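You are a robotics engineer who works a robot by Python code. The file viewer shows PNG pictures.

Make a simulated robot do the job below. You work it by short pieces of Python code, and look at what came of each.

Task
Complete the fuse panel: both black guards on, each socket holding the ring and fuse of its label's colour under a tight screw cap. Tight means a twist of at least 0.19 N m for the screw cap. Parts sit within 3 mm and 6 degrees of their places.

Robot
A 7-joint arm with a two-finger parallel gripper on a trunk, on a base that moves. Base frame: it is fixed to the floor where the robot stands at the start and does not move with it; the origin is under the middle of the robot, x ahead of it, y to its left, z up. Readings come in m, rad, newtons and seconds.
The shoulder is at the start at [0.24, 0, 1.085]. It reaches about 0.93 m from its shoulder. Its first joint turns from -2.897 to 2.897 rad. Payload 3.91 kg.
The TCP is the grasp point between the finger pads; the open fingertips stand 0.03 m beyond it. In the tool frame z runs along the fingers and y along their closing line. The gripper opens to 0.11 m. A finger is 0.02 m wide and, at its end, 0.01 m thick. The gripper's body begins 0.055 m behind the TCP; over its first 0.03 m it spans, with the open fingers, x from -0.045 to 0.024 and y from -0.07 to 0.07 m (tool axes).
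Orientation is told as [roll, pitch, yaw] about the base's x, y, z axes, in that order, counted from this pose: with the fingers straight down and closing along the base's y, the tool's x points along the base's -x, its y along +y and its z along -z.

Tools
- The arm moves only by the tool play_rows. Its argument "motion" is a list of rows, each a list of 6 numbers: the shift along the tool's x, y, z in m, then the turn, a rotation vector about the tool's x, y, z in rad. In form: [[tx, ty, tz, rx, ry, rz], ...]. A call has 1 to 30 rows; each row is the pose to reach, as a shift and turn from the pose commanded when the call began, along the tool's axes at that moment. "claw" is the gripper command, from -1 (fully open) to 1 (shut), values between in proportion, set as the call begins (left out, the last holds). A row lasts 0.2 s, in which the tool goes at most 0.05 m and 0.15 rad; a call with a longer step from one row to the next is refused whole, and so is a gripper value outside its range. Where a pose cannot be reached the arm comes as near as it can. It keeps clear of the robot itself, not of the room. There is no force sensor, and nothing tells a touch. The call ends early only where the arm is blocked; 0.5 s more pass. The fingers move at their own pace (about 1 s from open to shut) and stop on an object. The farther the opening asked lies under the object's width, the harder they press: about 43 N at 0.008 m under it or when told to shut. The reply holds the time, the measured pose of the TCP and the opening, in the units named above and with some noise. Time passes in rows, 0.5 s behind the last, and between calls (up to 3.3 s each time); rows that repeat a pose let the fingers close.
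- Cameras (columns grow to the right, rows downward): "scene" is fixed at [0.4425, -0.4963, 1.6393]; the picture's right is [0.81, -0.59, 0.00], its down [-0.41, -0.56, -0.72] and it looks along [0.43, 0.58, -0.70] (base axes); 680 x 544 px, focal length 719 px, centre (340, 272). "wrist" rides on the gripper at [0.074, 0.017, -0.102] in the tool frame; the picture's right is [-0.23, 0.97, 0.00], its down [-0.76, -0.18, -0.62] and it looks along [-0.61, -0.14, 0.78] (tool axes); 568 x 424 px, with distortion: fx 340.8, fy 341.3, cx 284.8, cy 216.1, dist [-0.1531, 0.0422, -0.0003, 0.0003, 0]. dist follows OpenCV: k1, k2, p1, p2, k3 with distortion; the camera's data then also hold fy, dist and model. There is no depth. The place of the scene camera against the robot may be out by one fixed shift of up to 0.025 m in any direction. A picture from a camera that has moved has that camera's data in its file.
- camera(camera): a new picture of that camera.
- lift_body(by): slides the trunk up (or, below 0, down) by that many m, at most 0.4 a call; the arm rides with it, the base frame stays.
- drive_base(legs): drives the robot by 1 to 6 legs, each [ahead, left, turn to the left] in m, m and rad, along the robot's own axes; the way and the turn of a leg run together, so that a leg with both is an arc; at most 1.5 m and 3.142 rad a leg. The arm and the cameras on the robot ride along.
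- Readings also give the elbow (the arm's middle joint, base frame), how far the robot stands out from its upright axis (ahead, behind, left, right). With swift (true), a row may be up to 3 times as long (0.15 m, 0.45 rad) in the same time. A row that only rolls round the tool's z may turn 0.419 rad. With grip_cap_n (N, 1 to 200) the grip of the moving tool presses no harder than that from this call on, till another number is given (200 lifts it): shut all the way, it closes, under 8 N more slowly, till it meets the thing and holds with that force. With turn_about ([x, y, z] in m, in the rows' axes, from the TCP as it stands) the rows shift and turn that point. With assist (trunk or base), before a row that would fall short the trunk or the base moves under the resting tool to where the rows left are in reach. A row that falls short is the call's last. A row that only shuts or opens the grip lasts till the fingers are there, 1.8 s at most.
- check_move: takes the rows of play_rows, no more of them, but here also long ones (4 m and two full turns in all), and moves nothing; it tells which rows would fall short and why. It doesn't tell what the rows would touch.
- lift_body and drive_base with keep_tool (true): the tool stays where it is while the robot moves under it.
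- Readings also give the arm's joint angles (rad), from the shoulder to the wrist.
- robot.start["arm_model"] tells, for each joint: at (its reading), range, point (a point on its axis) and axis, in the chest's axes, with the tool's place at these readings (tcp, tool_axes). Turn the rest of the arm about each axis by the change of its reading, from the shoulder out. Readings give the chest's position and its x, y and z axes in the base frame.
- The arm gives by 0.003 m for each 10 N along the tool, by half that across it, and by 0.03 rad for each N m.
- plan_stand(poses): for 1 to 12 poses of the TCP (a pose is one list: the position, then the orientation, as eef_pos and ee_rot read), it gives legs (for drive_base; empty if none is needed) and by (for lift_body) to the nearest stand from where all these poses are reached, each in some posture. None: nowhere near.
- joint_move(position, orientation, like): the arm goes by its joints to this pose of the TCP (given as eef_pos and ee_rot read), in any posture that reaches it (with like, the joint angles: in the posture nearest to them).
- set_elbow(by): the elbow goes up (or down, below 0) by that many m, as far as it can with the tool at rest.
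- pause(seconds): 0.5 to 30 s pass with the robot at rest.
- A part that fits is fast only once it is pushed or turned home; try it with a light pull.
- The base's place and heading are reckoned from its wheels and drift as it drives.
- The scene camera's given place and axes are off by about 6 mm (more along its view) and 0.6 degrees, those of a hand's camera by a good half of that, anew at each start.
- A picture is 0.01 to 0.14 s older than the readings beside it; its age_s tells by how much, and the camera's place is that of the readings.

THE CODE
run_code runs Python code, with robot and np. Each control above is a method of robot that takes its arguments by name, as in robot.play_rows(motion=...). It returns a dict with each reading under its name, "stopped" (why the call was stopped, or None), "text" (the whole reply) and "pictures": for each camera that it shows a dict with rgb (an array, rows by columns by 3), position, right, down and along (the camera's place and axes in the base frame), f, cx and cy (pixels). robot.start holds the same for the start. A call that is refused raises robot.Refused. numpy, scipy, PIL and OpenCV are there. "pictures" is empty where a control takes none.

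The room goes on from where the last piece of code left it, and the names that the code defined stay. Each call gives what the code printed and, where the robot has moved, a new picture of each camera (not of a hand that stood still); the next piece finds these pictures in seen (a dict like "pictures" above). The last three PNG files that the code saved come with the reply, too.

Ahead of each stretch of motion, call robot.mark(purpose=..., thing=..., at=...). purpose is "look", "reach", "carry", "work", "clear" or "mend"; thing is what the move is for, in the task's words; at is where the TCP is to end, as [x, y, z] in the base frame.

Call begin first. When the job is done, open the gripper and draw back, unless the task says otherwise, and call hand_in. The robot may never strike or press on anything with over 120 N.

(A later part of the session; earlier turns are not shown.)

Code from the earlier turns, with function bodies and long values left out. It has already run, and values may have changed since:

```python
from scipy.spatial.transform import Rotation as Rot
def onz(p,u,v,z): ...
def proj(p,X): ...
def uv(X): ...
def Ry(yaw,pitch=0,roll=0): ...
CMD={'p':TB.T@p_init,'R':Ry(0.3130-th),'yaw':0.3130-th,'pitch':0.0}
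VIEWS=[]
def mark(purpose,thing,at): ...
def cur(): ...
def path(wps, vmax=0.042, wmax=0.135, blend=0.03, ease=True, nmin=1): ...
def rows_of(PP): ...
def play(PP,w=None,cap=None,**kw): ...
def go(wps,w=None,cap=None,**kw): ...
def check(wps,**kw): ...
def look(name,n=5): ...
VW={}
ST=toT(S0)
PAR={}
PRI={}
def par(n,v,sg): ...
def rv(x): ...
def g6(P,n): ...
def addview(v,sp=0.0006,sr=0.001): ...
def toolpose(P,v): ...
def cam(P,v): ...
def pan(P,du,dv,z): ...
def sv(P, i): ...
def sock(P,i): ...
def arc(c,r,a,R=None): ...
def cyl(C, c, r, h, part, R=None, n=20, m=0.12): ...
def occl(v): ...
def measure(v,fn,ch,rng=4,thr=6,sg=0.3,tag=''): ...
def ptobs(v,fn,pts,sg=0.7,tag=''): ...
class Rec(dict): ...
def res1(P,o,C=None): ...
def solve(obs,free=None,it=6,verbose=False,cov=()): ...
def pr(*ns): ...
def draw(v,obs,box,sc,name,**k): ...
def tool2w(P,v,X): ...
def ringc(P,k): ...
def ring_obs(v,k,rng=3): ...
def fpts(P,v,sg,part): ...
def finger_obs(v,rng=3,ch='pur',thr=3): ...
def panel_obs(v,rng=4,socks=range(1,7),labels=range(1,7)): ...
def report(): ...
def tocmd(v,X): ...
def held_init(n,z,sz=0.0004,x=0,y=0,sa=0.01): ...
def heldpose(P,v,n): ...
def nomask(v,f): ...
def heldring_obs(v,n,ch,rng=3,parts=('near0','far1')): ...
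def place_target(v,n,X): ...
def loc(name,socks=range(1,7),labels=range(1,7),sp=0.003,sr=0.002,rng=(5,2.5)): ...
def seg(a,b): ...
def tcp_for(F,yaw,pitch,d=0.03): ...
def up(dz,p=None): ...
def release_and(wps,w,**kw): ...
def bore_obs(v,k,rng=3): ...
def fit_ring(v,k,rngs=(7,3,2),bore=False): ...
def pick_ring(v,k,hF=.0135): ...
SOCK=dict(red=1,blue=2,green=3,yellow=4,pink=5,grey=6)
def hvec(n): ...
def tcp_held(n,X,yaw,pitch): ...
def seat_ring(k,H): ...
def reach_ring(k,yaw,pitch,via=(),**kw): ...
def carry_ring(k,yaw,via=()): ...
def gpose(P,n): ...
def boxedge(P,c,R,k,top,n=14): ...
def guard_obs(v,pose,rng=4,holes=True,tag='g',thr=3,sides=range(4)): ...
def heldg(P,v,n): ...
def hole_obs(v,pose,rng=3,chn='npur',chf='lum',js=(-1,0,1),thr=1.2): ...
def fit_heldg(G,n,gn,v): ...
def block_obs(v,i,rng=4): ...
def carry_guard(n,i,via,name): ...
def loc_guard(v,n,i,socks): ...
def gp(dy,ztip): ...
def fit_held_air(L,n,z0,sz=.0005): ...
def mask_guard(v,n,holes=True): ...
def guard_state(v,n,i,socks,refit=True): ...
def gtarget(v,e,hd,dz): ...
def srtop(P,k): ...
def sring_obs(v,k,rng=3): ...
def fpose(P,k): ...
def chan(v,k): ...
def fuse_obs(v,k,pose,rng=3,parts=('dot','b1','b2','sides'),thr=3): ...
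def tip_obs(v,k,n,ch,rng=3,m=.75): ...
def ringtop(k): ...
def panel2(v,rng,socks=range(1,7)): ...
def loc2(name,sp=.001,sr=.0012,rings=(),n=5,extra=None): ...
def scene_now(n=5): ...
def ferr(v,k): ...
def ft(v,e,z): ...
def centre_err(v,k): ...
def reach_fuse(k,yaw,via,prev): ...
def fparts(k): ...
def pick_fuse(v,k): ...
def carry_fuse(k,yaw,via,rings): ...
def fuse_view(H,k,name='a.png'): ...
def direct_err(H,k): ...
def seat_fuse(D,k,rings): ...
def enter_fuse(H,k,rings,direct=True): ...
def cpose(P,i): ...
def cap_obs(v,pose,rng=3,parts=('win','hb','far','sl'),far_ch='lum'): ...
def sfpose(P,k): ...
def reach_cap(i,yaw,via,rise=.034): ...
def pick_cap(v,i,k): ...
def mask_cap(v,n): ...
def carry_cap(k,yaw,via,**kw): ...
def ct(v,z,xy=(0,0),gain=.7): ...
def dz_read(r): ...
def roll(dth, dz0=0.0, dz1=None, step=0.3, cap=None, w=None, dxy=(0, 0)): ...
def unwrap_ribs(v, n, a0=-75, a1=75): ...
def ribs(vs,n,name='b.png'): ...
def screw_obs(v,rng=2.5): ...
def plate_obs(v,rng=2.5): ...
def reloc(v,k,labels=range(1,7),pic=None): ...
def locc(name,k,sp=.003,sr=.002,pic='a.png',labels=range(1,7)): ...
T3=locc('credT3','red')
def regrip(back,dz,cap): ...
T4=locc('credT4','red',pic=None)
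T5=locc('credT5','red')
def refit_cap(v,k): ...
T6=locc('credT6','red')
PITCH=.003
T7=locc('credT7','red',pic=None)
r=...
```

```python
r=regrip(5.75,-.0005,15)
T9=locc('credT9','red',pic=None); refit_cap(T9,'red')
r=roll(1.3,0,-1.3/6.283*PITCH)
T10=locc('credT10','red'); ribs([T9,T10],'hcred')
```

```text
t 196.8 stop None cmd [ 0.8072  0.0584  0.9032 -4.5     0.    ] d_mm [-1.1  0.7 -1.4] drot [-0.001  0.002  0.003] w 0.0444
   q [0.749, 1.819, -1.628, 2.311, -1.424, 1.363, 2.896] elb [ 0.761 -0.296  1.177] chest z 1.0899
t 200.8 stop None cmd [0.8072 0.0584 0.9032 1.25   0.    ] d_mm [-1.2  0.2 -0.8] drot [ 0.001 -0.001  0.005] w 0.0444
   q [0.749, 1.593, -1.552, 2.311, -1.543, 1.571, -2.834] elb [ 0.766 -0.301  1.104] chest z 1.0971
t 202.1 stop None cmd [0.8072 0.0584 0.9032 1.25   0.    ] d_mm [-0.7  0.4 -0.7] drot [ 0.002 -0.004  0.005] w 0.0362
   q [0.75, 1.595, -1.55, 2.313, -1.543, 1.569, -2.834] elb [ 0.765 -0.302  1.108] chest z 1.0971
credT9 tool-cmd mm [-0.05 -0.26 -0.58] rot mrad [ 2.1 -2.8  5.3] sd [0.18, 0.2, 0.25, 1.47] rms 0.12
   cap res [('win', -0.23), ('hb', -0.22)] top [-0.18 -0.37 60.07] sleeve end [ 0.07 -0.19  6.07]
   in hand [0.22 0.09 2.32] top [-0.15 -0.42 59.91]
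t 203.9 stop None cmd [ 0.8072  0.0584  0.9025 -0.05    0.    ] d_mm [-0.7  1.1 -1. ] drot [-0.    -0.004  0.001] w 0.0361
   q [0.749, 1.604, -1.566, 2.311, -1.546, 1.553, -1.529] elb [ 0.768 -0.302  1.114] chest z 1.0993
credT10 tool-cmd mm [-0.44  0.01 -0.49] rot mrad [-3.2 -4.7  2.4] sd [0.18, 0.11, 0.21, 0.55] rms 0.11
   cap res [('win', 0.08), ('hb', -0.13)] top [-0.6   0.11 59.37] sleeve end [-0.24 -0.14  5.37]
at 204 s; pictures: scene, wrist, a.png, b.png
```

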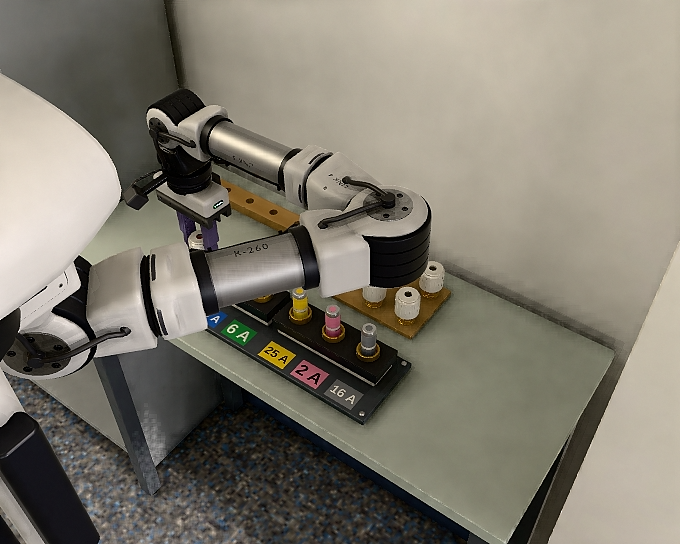

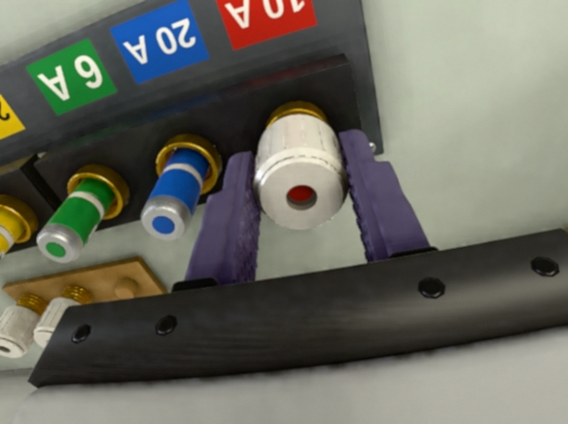

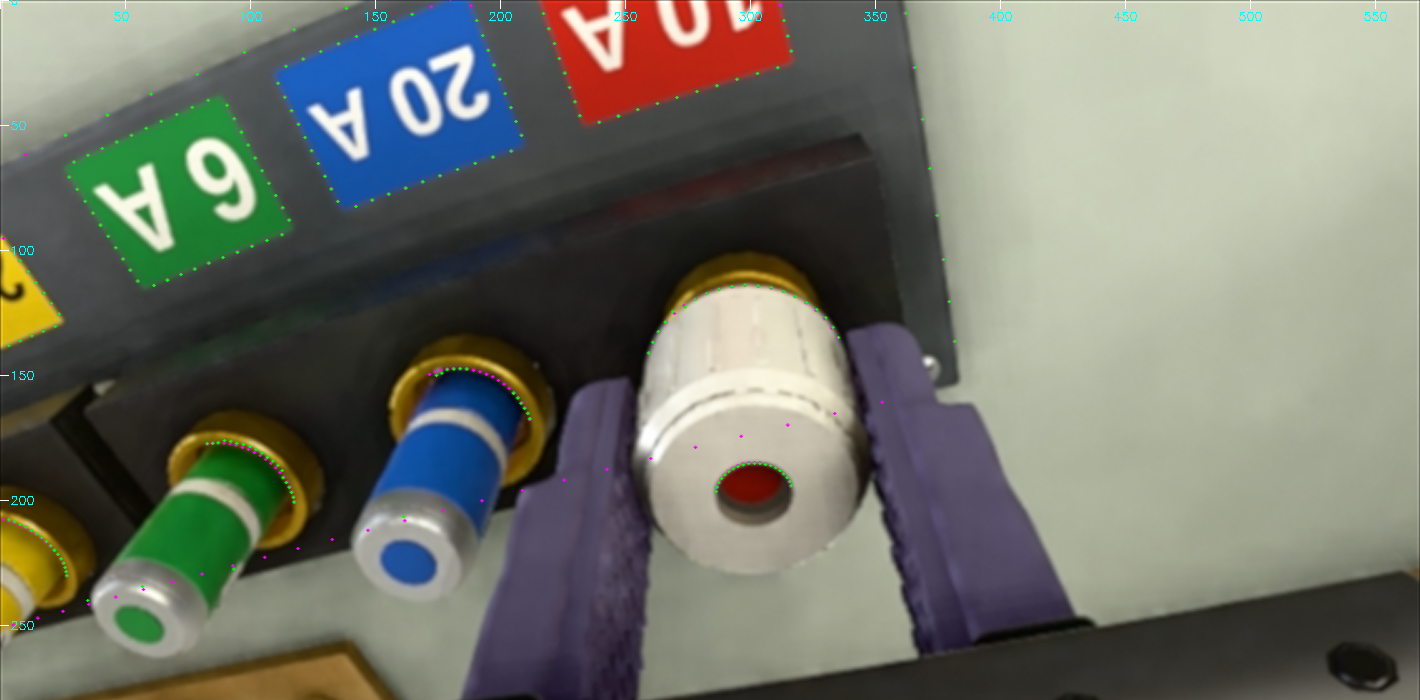

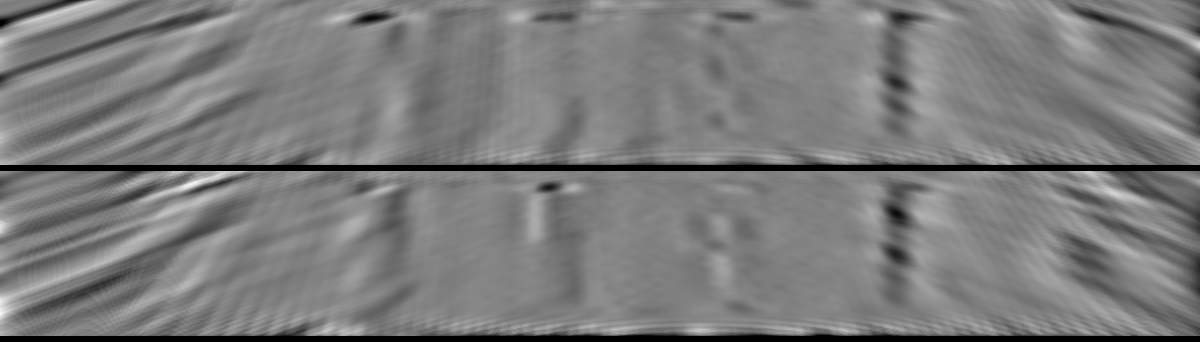

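```python
PITCH=.0033
TT=[T10]
for j in range(4):
    r=roll(1.1,0,-1.1/6.283*PITCH)
    T=locc('credU%d'%j,'red'); TT.append(T)
    if T['drot'][2]>.009 or TT[-2]['top'][2]-T['top'][2]<.0001: break
ribs(TT,'hcred')
```

```text
t 205.5 stop None cmd [ 0.8072  0.0584  0.902  -1.15    0.    ] d_mm [-0.3  1.1 -1. ] drot [-0.003  0.001  0.004] w 0.0361
   q [0.747, 1.63, -1.58, 2.309, -1.532, 1.527, -0.435] elb [ 0.769 -0.301  1.12 ] chest z 1.0993
credU0 tool-cmd mm [-0.27  0.15 -0.66] rot mrad [-4.1 -0.1  4.3] sd [0.19, 0.12, 0.19, 0.7] rms 0.17
   cap res [('win', 0.07), ('hb', -0.05)] top [-0.24  0.38 58.63] sleeve end [-0.26  0.03  4.63]
t 207.0 stop None cmd [ 0.8072  0.0584  0.9014 -2.25    0.    ] d_mm [-1.1  0.3 -0.6] drot [ 0.001 -0.001  0.006] w 0.0357
   q [0.75, 1.644, -1.588, 2.311, -1.529, 1.508, 0.66] elb [ 0.769 -0.299  1.128] chest z 1.0998
credU1 tool-cmd mm [-0.53 -0.45 -0.25] rot mrad [-0.5 -0.7  7.7] sd [0.2, 0.17, 0.24, 0.9] rms 0.22
   cap res [('win', -1.02), ('hb', -0.96)] top [-0.28 -0.32 58.46] sleeve end [-0.36 -0.38  4.46]
t 208.6 stop None cmd [ 0.8072  0.0584  0.9008 -3.35    0.    ] d_mm [-1.2  1.8 -1.2] drot [-0.    -0.002  0.01 ] w 0.036
   q [0.75, 1.681, -1.59, 2.314, -1.504, 1.484, 1.759] elb [ 0.768 -0.3    1.135] chest z 1.0957
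credU2 tool-cmd mm [-1.48  0.47 -0.33] rot mrad [-0.7 -2.1 11.2] sd [0.2, 0.19, 0.21, 0.98] rms 0.22
   cap res [('win', -1.27), ('hb', -1.99)] top [-1.24  0.35 57.8 ] sleeve end [-1.21  0.41  3.8 ]
at 209 s; pictures: scene, wrist, a.png, b.png
```

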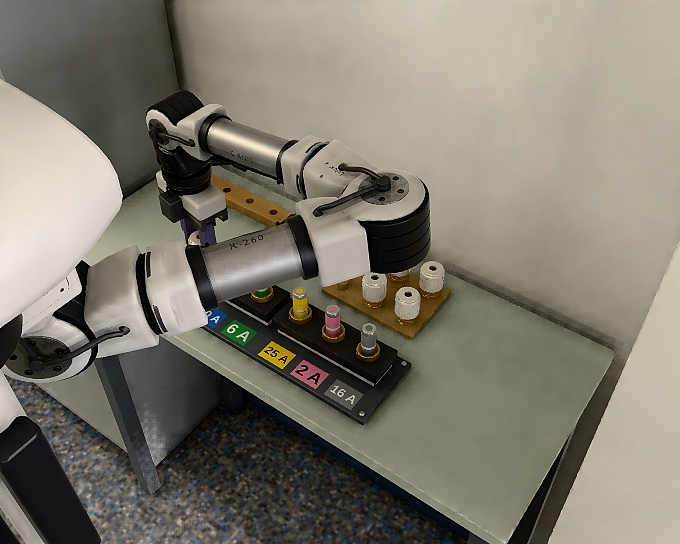

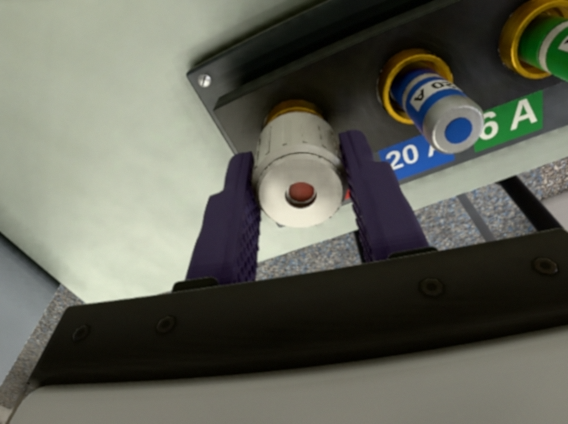

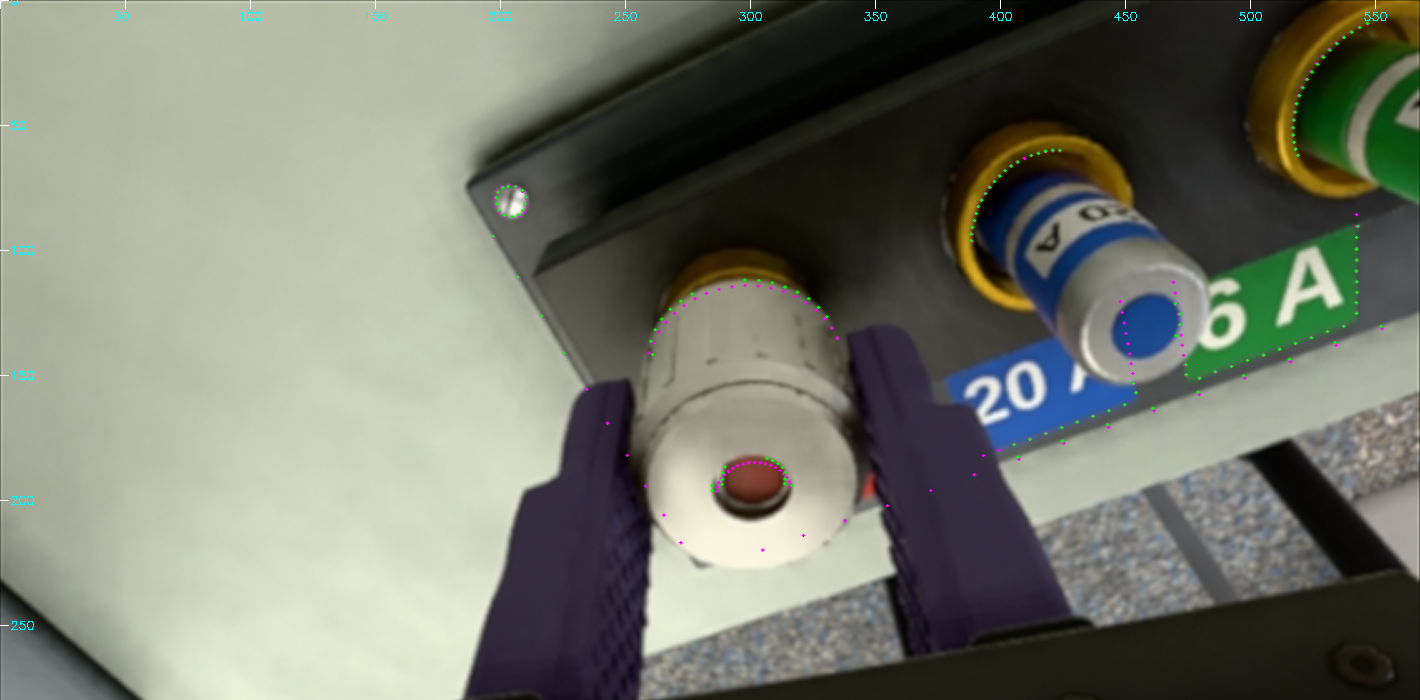

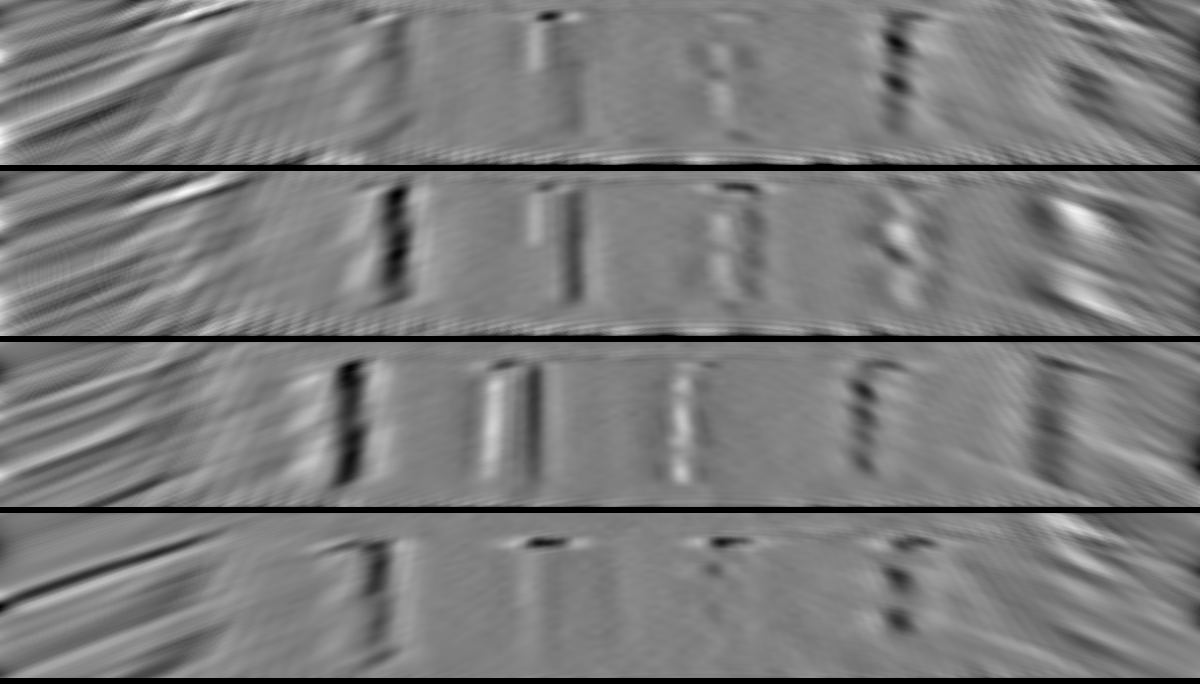

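```python
import inspect
print(cur())
```

```text
[ 0.80722  0.05835  0.90081 -3.35     0.     ]
at 209 s; pictures: none, as the robot has not moved
```

```python
prev=[v for v in VW.values()][-1] if isinstance(VW,dict) else VW[-1]
print(prev['name'])
mark('work','screw cap',cur())
r=roll(0.45,0,step=.12,cap=30)
print(r['text'])
F=locc('c1T9','red')
print(F['top'],F['drot'])
ribs([prev,F],'hcred')
```

```text
credU2
t 210.2 stop None cmd [ 0.8072  0.0584  0.9008 -3.8     0.    ] d_mm [-0.6  1.6 -0.4] drot [-0.003 -0.002  0.021] w 0.0349
   q [0.747, 1.7, -1.599, 2.311, -1.497, 1.466, 2.197] elb [ 0.77  -0.299  1.142] chest z 1.0958
clock: 210.2
eef_pos: [0.7493, 0.3047, 0.9004]
ee_rot: [0.001, 0.003, 2.816]
grip_width: 0.0349
joint angles: [0.747, 1.7, -1.599, 2.311, -1.497, 1.466, 2.197]
elbow: [0.8242, -0.0481, 1.1418]
joints allow a turn about the tool's z of: [0.698, -5.061]
trunk travel left (down, up): [-0.613, 0.07]
robot x, y, heading: [0.2557, -0.0025, 0.311]
stands out: [0.638, 0.34, 0.34, 0.34]
chest position: [0.3868, 0.0385, 1.0958]
chest axes: [[0.9513, 0.3082, 0.0], [-0.3082, 0.9513, 0.0], [0.0, 0.0, 1.0]]
c1T9 tool-cmd mm [-0.66  0.62 -0.38] rot mrad [-2.3 -2.8 22.1] sd [0.19, 0.2, 0.21, 1.05] rms 0.11
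   cap res [('win', -0.75), ('hb', -0.53)] top [-0.48  0.43 57.75] sleeve end [-0.37  0.42  3.75]
[-0.00048  0.00043  0.05775] [-0.00234 -0.00283  0.0221 ]
at 210 s; pictures: scene, wrist, a.png, b.png
```

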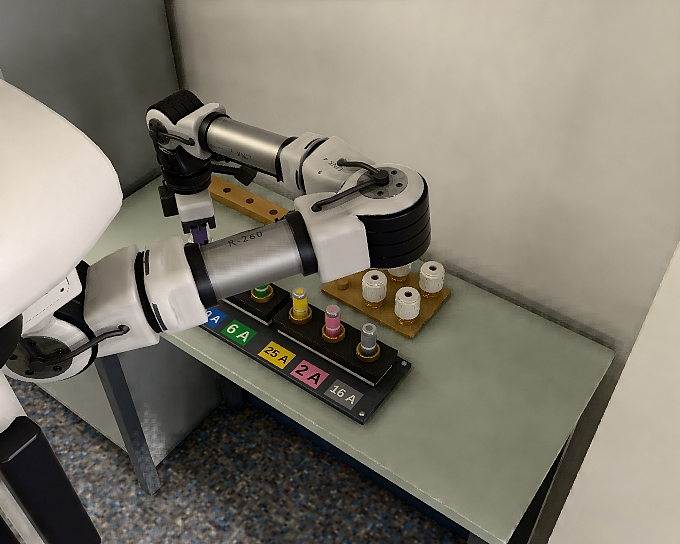

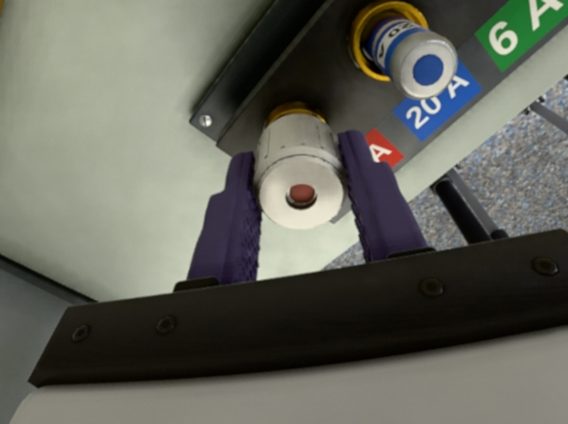

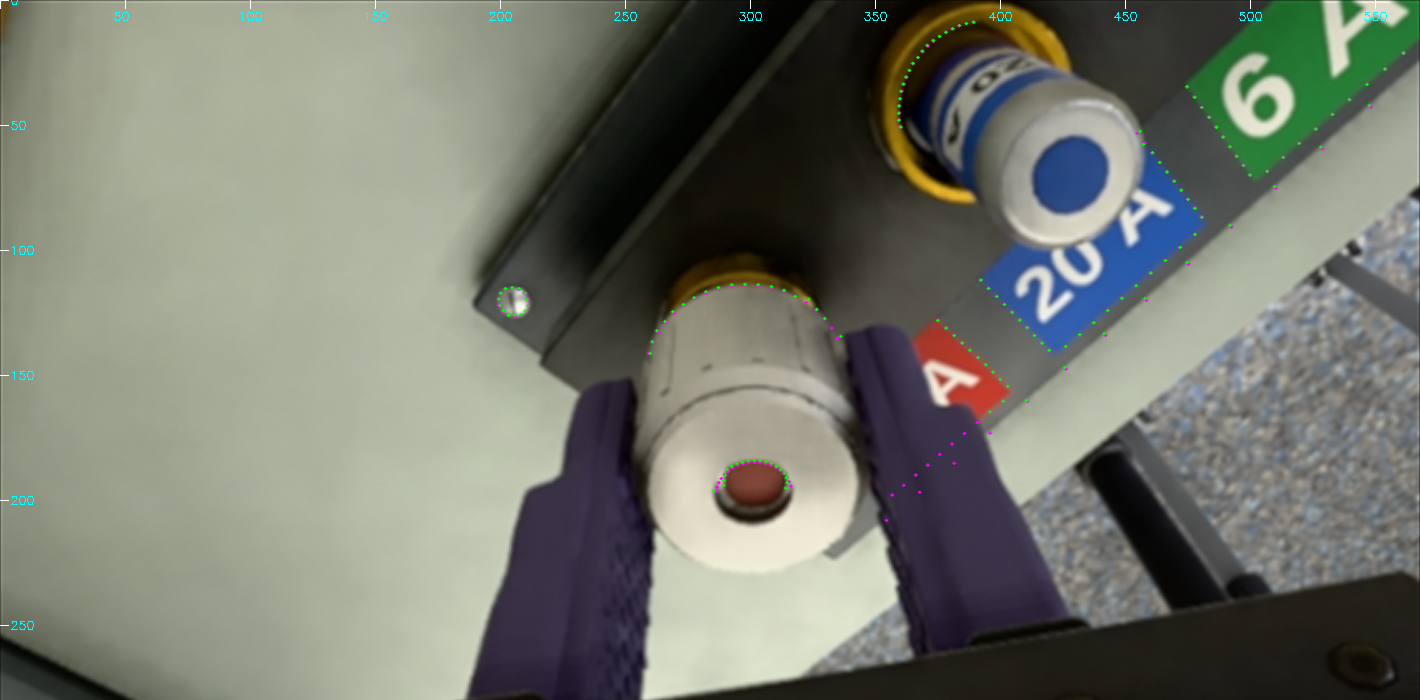

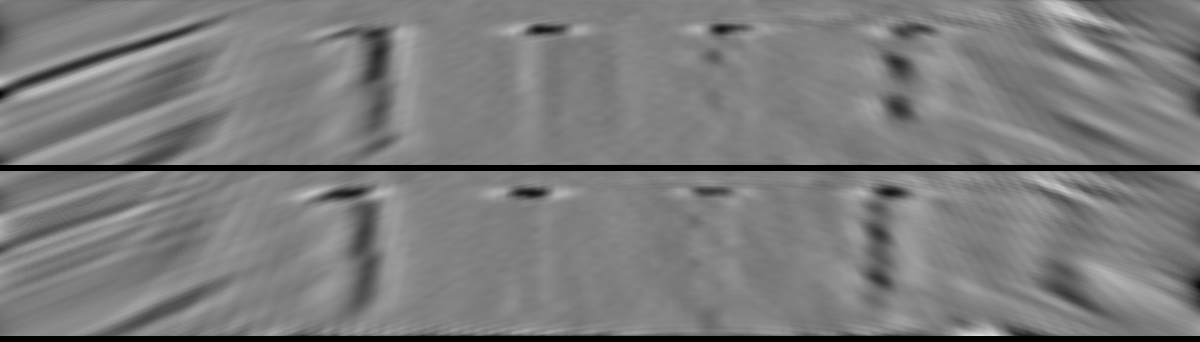

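```python
def path_from(s,wps,**kw):
    sv=dict(CMD); CMD.update(p=np.array(s[:3],float),yaw=s[3],pitch=s[4])
    try: return path(wps,**kw)
    finally: CMD.update(sv)
def leave_reach(i,yaw,via,rise=.046,nfast=6):
    hv=np.r_[cpose(PAR,i)[0][:2],.904,yaw,0.]
    mark('clear','screw cap',up(rise)); play([cur()],w=0.045)
    s=cur(); dy=np.r_[.15,np.full(nfast-1,.4)].cumsum()
    A=np.array([s+[0,0,rise*(j+1)/nfast,dy[j],0] for j in range(nfast)])
    B=path_from(A[-1],list(via)+[up(0.016,hv),hv],blend=.02)
    PP=np.vstack([A,B]); print(len(PP),robot.check_move(motion=rows_of(PP[:30]))['text'])
    mark('reach','screw cap',up(-.035,hv)); play(PP)
    return see_cap(i)
def see_cap(i):
    v=look('c%dH'%i); addview(v); u0=cpose(PAR,i)[0]
    for rng in(4,2):
        o=cap_obs(v,lambda P:cpose(P,i),rng,('win','hb','far')); solve(o,free=lambda n:n.startswith('c%d.'%i),verbose=rng==2)
    print('moved',((cpose(PAR,i)[0]-u0)*1e3).round(2)); draw(v,o,(200,60,400,230),5,'a.png'); return v
# dry check first
s=cur(); A=np.array([s+[0,0,.046*(j+1)/6,np.r_[.15,np.full(5,.4)].cumsum()[j],0] for j in range(6)])
hv=np.r_[cpose(PAR,4)[0][:2],.904,.45,0.]
B=path_from(A[-1],[[.94,-.08,.95,-0.1,0],up(.016,hv),hv],blend=.02)
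print(np.vstack([A,B]).round(3)); print(robot.check_move(motion=rows_of(np.vstack([A,B])[:30]))['text'])
```

```text
[[ 0.807  0.058  0.908 -3.65   0.   ]
 [ 0.807  0.058  0.916 -3.25   0.   ]
 [ 0.807  0.058  0.924 -2.85   0.   ]
 [ 0.807  0.058  0.931 -2.45   0.   ]
 [ 0.807  0.058  0.939 -2.05   0.   ]
 [ 0.807  0.058  0.947 -1.65   0.   ]
 [ 0.813  0.052  0.947 -1.579  0.   ]
 [ 0.824  0.041  0.947 -1.451  0.   ]
 [ 0.835  0.029  0.947 -1.323  0.   ]
 [ 0.846  0.018  0.948 -1.194  0.   ]
 [ 0.857  0.006  0.948 -1.066  0.   ]
 [ 0.868 -0.005  0.948 -0.938  0.   ]
 [ 0.879 -0.017  0.949 -0.809  0.   ]
 [ 0.89  -0.028  0.949 -0.681  0.   ]
 [ 0.901 -0.04   0.949 -0.553  0.   ]
 [ 0.912 -0.051  0.949 -0.424  0.   ]
 [ 0.923 -0.063  0.95  -0.296  0.   ]
 [ 0.934 -0.074  0.949 -0.168  0.   ]
 [ 0.946 -0.085  0.946 -0.039  0.   ]
 [ 0.958 -0.097  0.94   0.089  0.   ]
 [ 0.97  -0.109  0.933  0.217  0.   ]
 [ 0.983 -0.12   0.926  0.346  0.   ]
 [ 0.992 -0.129  0.916  0.442  0.   ]
 [ 0.993 -0.129  0.904  0.45   0.   ]]
would fall short: row 15, 16, 17, 18, 19, 20, 21, 22, 23, 24 (row 15: joint 2, 7 at its end (1 is at the shoulder); short by 0.003 m and 1.676 rad; another posture of the arm reaches the last pose; with assist the robot looks for a place from which the rows are in reach)
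at 210 s; pictures: scene, wrist
```

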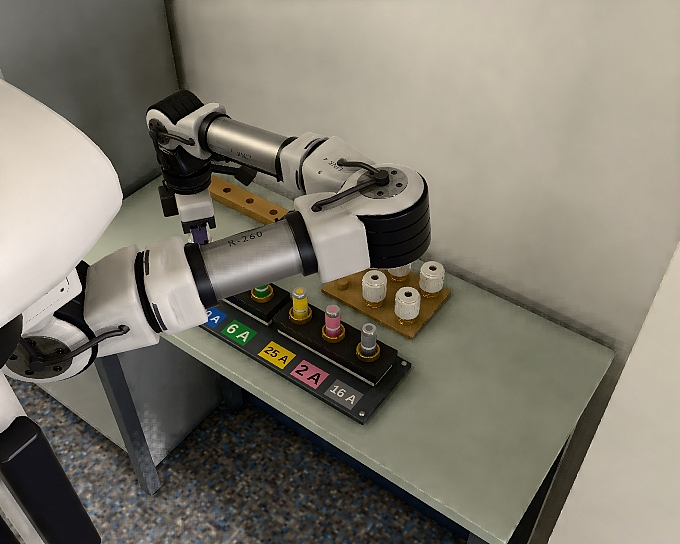

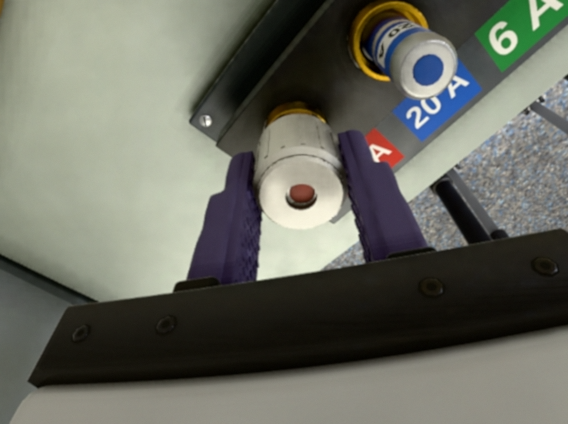

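```python
def rows_of(PP):
    out=[]
    for x in PP:
        if abs(x[4])<1e-9 and abs(CMD['pitch'])<1e-9: rv=np.array([0,0,-(x[3]-CMD['yaw'])])
        else: rv=Rot.from_matrix(CMD['R'].T@Ry(x[3],x[4])).as_rotvec()
        out.append([float(v) for v in np.r_[CMD['R'].T@(x[:3]-CMD['p']),rv]])
    return out
x=cur()+[0,0,0,.3,0]; print(rows_of([x]),Rot.from_matrix(CMD['R'].T@Ry(x[3],x[4])).as_rotvec())
t=robot.check_move(motion=rows_of(np.vstack([A,B])[:30]))['text']; print(t)
assert 'fall short' not in t or 'no row' in t.lower()
try:
    v=leave_reach(4,.45,[[.94,-.08,.95,-0.1,0]])
except robot.Refused as e: print('refused',e, cur())
```

```text
[[0.0, 0.0, 0.0, 0.0, 0.0, -0.2999999999999998]] [ 0.   0.  -0.3]
every row is in reach
t 211.0 stop None cmd [ 0.8072  0.0584  0.9008 -3.8     0.    ] d_mm [-0.6  1.5 -0.4] drot [-0.002 -0.002  0.006] w 0.0453
   q [0.747, 1.7, -1.599, 2.311, -1.496, 1.466, 2.211] elb [ 0.77  -0.299  1.142] chest z 1.0958
24 every row is in reach
refused row 2 steps farther than a row can; nothing moved [ 0.80722  0.05835  0.90081 -3.8      0.     ]
at 211 s; pictures: scene, wrist
```

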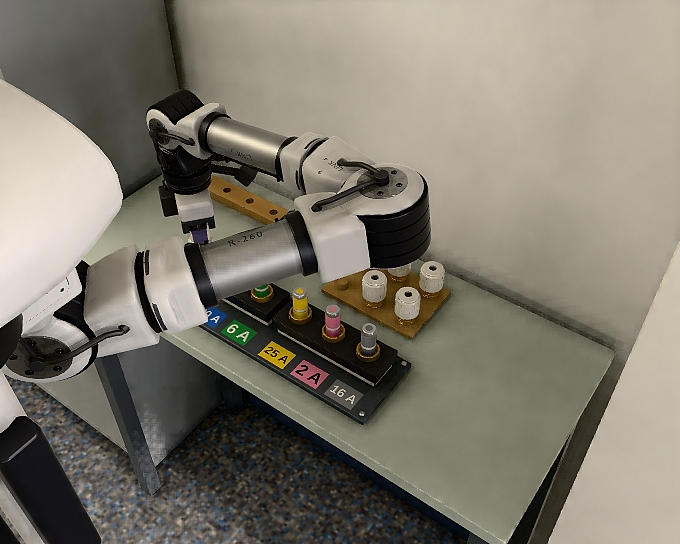

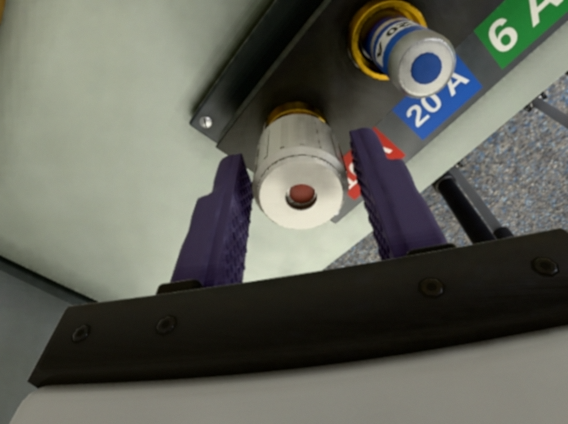

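```python
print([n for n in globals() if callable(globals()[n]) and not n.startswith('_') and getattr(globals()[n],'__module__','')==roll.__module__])
C=cam(PAR,ST)
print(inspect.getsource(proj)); 
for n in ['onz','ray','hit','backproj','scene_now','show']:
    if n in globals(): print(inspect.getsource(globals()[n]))
print([(v['name'],v['cmd'].round(3).tolist()) for v in VIEWS if v['cmd'][0]>.9])
```

```text
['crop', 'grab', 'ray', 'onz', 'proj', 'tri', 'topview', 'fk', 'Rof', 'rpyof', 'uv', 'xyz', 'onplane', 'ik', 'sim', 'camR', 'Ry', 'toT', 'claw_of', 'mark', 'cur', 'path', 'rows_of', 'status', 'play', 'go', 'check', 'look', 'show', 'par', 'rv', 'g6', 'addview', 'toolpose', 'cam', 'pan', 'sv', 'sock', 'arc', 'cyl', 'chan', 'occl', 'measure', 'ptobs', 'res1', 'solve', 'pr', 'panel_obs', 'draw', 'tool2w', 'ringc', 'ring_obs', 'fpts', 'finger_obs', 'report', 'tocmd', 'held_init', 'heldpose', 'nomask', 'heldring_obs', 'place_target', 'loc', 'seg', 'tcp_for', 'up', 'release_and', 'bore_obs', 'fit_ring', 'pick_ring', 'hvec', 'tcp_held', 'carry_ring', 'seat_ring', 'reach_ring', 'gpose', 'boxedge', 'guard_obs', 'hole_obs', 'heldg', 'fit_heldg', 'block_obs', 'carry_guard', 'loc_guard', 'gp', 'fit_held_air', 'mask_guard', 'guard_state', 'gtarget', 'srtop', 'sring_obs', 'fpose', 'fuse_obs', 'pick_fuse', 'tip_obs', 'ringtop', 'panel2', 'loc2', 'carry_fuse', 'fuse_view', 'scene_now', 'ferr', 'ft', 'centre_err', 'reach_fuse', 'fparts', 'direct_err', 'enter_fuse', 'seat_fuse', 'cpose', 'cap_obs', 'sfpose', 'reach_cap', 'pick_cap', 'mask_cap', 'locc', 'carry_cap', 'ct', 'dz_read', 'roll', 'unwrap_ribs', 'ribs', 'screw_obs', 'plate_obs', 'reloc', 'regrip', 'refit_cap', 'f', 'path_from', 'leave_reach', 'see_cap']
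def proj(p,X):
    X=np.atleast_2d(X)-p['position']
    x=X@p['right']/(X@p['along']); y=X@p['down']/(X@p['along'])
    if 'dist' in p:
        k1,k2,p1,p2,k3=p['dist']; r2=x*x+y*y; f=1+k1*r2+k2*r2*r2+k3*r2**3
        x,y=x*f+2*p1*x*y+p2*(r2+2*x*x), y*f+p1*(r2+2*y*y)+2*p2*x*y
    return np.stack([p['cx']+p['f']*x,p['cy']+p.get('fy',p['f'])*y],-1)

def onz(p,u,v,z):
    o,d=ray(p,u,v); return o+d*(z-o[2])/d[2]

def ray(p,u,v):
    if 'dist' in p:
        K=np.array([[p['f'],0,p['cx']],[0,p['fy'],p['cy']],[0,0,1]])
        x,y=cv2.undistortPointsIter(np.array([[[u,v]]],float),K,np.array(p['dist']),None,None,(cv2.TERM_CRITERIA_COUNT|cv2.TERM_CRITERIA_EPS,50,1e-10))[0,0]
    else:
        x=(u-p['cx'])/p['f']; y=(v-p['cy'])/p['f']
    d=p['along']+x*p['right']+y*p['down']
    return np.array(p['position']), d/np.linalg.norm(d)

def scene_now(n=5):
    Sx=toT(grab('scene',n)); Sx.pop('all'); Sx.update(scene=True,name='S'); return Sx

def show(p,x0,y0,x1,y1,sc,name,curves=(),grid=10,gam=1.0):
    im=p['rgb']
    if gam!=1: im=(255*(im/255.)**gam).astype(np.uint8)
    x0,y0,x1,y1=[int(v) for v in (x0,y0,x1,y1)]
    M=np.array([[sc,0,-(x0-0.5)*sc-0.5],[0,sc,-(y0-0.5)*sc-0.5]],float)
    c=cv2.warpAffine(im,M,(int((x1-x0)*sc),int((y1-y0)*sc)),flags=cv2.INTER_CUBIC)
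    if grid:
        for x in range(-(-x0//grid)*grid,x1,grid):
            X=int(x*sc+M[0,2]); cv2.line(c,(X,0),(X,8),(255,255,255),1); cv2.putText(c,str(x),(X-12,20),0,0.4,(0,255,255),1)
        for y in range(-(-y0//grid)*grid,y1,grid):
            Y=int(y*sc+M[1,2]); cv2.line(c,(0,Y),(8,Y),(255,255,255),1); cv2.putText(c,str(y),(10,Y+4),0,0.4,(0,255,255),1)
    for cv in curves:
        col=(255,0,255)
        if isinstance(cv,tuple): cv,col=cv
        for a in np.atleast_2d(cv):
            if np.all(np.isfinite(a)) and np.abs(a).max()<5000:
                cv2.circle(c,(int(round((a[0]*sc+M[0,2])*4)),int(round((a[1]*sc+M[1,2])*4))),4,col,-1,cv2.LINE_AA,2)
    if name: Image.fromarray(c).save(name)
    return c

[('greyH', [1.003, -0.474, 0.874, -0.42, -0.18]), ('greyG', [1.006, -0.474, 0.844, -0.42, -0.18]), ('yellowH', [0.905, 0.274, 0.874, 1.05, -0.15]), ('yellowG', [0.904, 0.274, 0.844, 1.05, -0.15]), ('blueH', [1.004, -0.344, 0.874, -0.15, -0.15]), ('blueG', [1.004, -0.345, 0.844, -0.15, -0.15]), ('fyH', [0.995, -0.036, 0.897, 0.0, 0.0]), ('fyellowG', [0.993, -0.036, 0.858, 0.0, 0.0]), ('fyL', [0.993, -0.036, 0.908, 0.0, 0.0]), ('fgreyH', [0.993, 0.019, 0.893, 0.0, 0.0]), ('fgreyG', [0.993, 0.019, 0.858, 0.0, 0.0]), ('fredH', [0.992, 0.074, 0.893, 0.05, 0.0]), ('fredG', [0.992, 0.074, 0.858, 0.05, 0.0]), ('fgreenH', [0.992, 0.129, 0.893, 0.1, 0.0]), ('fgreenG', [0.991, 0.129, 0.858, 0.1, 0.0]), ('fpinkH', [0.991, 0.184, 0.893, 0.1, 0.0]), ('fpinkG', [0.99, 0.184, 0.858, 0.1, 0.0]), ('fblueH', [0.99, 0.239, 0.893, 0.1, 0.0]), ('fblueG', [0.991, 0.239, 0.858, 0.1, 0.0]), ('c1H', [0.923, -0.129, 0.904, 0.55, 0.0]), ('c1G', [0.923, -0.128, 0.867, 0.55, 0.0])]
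at 211 s; pictures: none, as the robot has not moved
```

```python
C=cam(PAR,ST); print([onz(C,*p,.801).round(3) for p in [(612,350),(500,296),(460,277)]])
def leave_reach(i,yaw,via,rise=.046,dyaw=.55):
    hv=np.r_[cpose(PAR,i)[0][:2],.904,yaw,0.]
    wp=[up(rise)+[0,0,0,dyaw,0]]+list(via)+[up(0.018,hv)-[0,0,0,.06,0],hv]
    PP=path(wp,blend=.015,wmax=.147); check(wp,blend=.015,wmax=.147)
    return PP,hv
PP,hv=leave_reach(4,0.,[[.89,-.03,.95,-0.75,0]])
print(PP.round(3))
```

```text
[array([ 1.056, -0.526,  0.801]), array([ 1.058, -0.341,  0.801]), array([ 1.059, -0.268,  0.801])]
28 rows: every row is in reach
[[ 0.807  0.058  0.907 -3.721  0.   ]
 [ 0.807  0.058  0.919 -3.578  0.   ]
 [ 0.807  0.058  0.931 -3.436  0.   ]
 [ 0.808  0.057  0.94  -3.293  0.   ]
 [ 0.811  0.054  0.945 -3.15   0.   ]
 [ 0.815  0.05   0.947 -3.007  0.   ]
 [ 0.82   0.045  0.947 -2.864  0.   ]
 [ 0.825  0.04   0.947 -2.721  0.   ]
 [ 0.829  0.035  0.948 -2.578  0.   ]
 [ 0.834  0.03   0.948 -2.435  0.   ]
 [ 0.839  0.025  0.948 -2.292  0.   ]
 [ 0.844  0.019  0.948 -2.149  0.   ]
 [ 0.848  0.014  0.948 -2.006  0.   ]
 [ 0.853  0.009  0.949 -1.864  0.   ]
 [ 0.858  0.004  0.949 -1.721  0.   ]
 [ 0.863 -0.001  0.949 -1.578  0.   ]
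 [ 0.867 -0.006  0.949 -1.435  0.   ]
 [ 0.872 -0.011  0.949 -1.292  0.   ]
 [ 0.877 -0.016  0.949 -1.149  0.   ]
 [ 0.882 -0.021  0.95  -1.006  0.   ]
 [ 0.887 -0.027  0.949 -0.863  0.   ]
 [ 0.896 -0.036  0.948 -0.72   0.   ]
 [ 0.916 -0.055  0.943 -0.577  0.   ]
 [ 0.937 -0.075  0.937 -0.434  0.   ]
 [ 0.958 -0.096  0.931 -0.291  0.   ]
 [ 0.98  -0.117  0.926 -0.149  0.   ]
 [ 0.992 -0.129  0.916 -0.041  0.   ]
 [ 0.993 -0.129  0.904  0.     0.   ]]
at 211 s; pictures: scene, wrist
```

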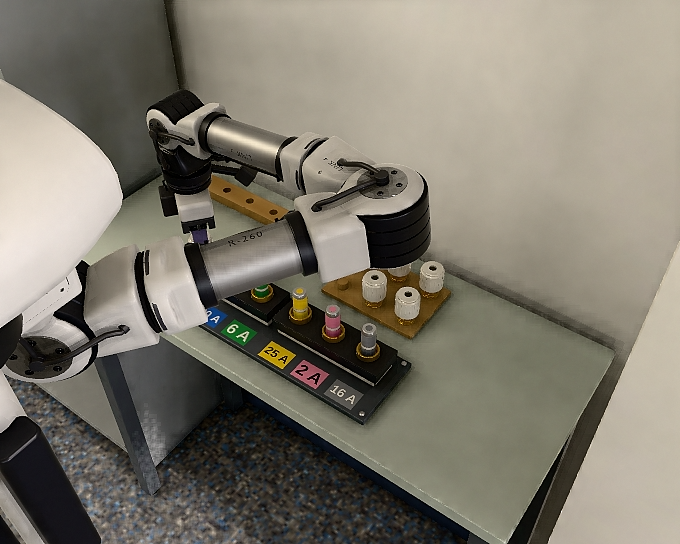

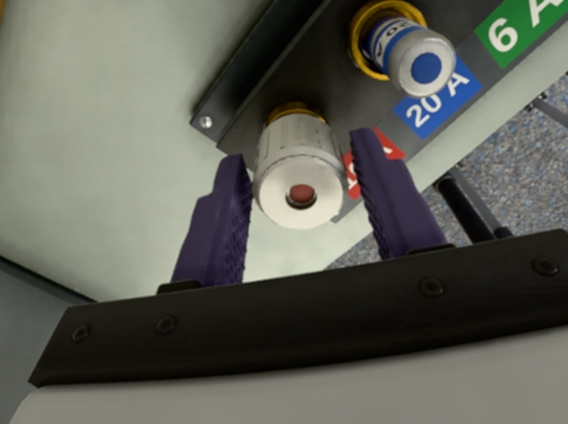

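```python
mark('reach','screw cap',up(-.035,hv)); play(PP); v=see_cap(4)
```

```text
t 217.0 stop None cmd [ 0.9928 -0.1294  0.904   0.      0.    ] d_mm [ 0.2 -0.1 -2.6] drot [ 0.001  0.008 -0.   ] w 0.0453
   q [0.963, 1.52, -1.497, 1.747, -1.602, 1.656, -2.361] elb [ 0.715 -0.356  1.08 ] chest z 1.0945
c4H/win n20 m-0.04 s0.15; c4H/hb n20 m-0.22 s0.16; c4H/far n17 m-0.93 s0.33
moved [0.72 0.02 0.  ]
at 217 s; pictures: scene, wrist, a.png
```

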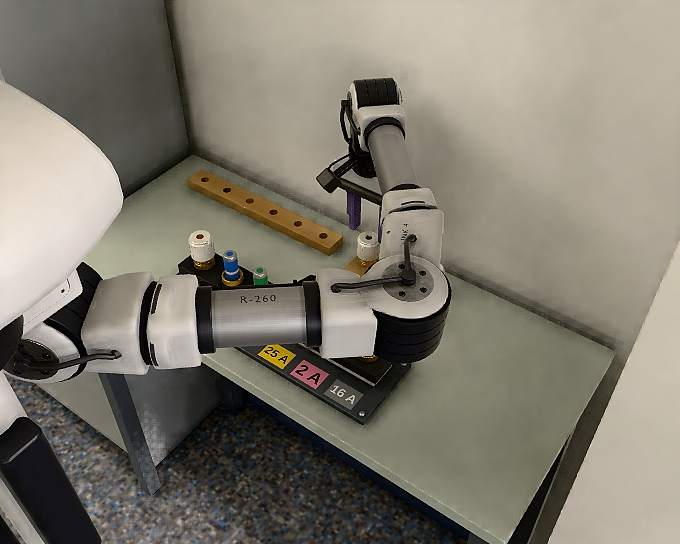

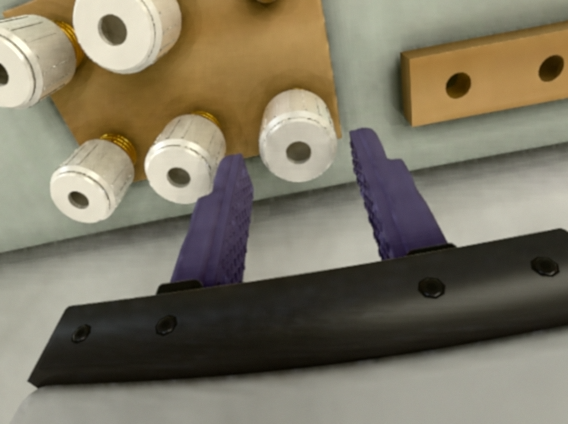

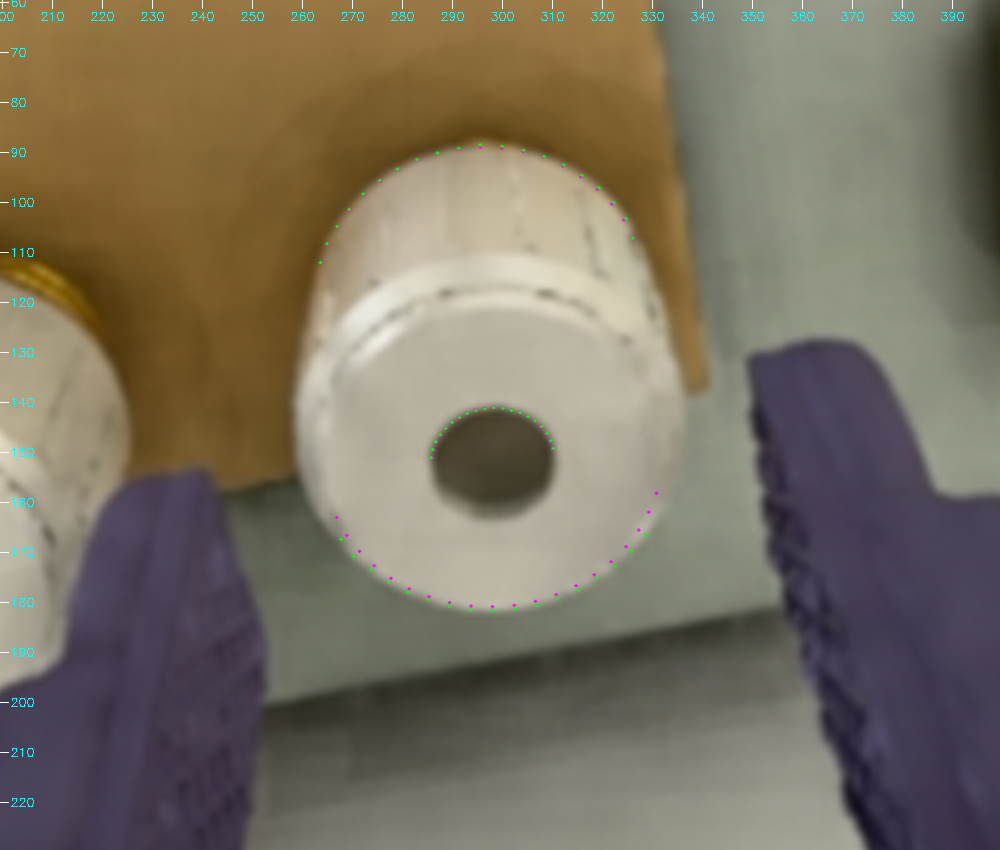

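```python
print(((toolpose(PAR,v)[0]-v['cmd'][:3])*1e3).round(2), Rot.from_matrix(toolpose(PAR,v)[1]@Ry(0,0).T).as_rotvec().round(4))
G=pick_cap(v,4,'blue'); draw(G,G['obs'],(200,80,400,250),5,'a.png')
```

```text
[ 0.12 -0.08 -0.72] [0.0012 0.0074 0.0001]
t 218.0 stop None cmd [ 0.9934 -0.1293  0.868   0.      0.    ] d_mm [-0.6  1.  -1.7] drot [-0.001  0.005 -0.001] w 0.0453
   q [0.967, 1.48, -1.553, 1.747, -1.653, 1.609, -2.361] elb [ 0.711 -0.358  1.06 ] chest z 1.0945
t 219.5 stop None cmd [ 0.9934 -0.1293  0.868   0.      0.    ] d_mm [-0.6  0.9 -1.7] drot [-0.001  0.005 -0.001] w 0.0359
   q [0.969, 1.48, -1.553, 1.747, -1.653, 1.607, -2.361] elb [ 0.715 -0.356  1.064] chest z 1.0945
c4G/win n20 m-0.01 s0.13; c4G/hb n20 m-0.01 s0.14
prior [-0.02  0.    4.  ] [-0.0008 -0.005  -0.0013]
hcblue.x=-0.58±0.21, hcblue.y=0.08±0.08, hcblue.z=3.98±0.35, hcblue.a=-0.58±3.26, hcblue.b=-5.67±3.51
at 220 s; pictures: scene, wrist, a.png
```

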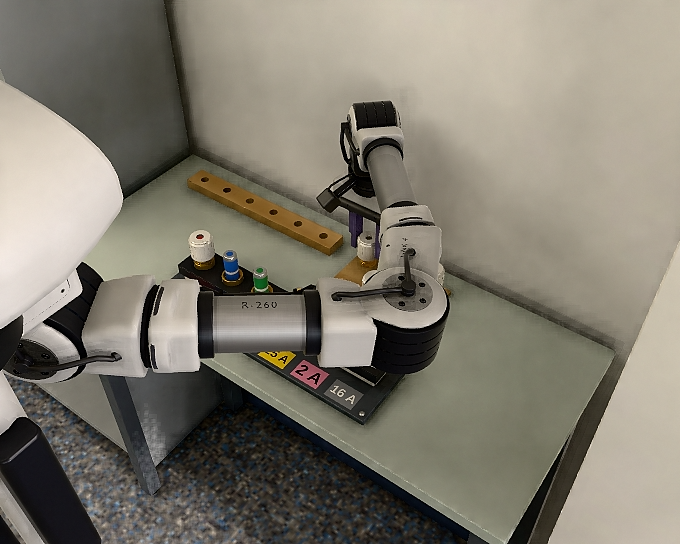

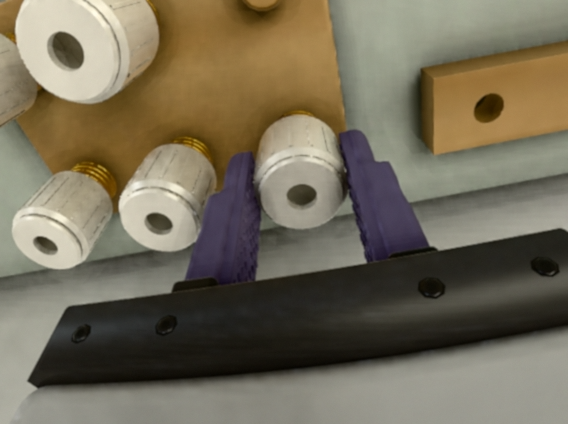

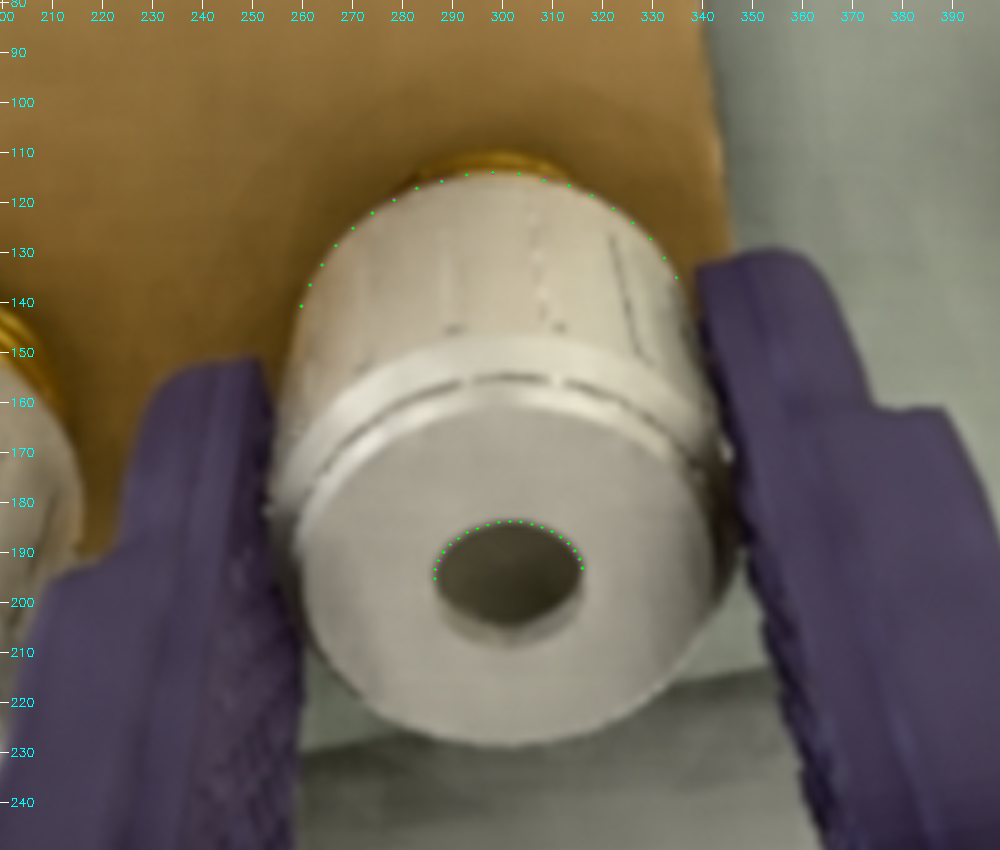

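```python
H=carry_cap('blue',1.15,[[.94,-.095,.972,.35,0]])
```

```text
12 rows: every row is in reach
t 222.3 stop None cmd [ 0.8074 -0.0022  0.9571  1.15    0.    ] d_mm [-1.5 -0.3 -0.9] drot [0.001 0.001 0.005] w 0.0359
   q [0.932, 1.599, -1.381, 2.351, -1.415, 1.684, -2.866] elb [ 0.721 -0.35   1.112] chest z 1.0981
["joints allow a turn about the tool's z of: [5.934, -0.175]"]
cblueP tool-cmd mm [-0.28  0.81 -0.99] rot mrad [2.2 2.6 4.4] sd [0.28, 0.25, 0.31, 1.08] rms 0.17
   cap res [('win', 0.08), ('hb', -0.16)] top [ -0.3    0.81 111.81] sleeve end [-0.34  1.22 57.81]
at 222 s; pictures: scene, wrist, a.png
```

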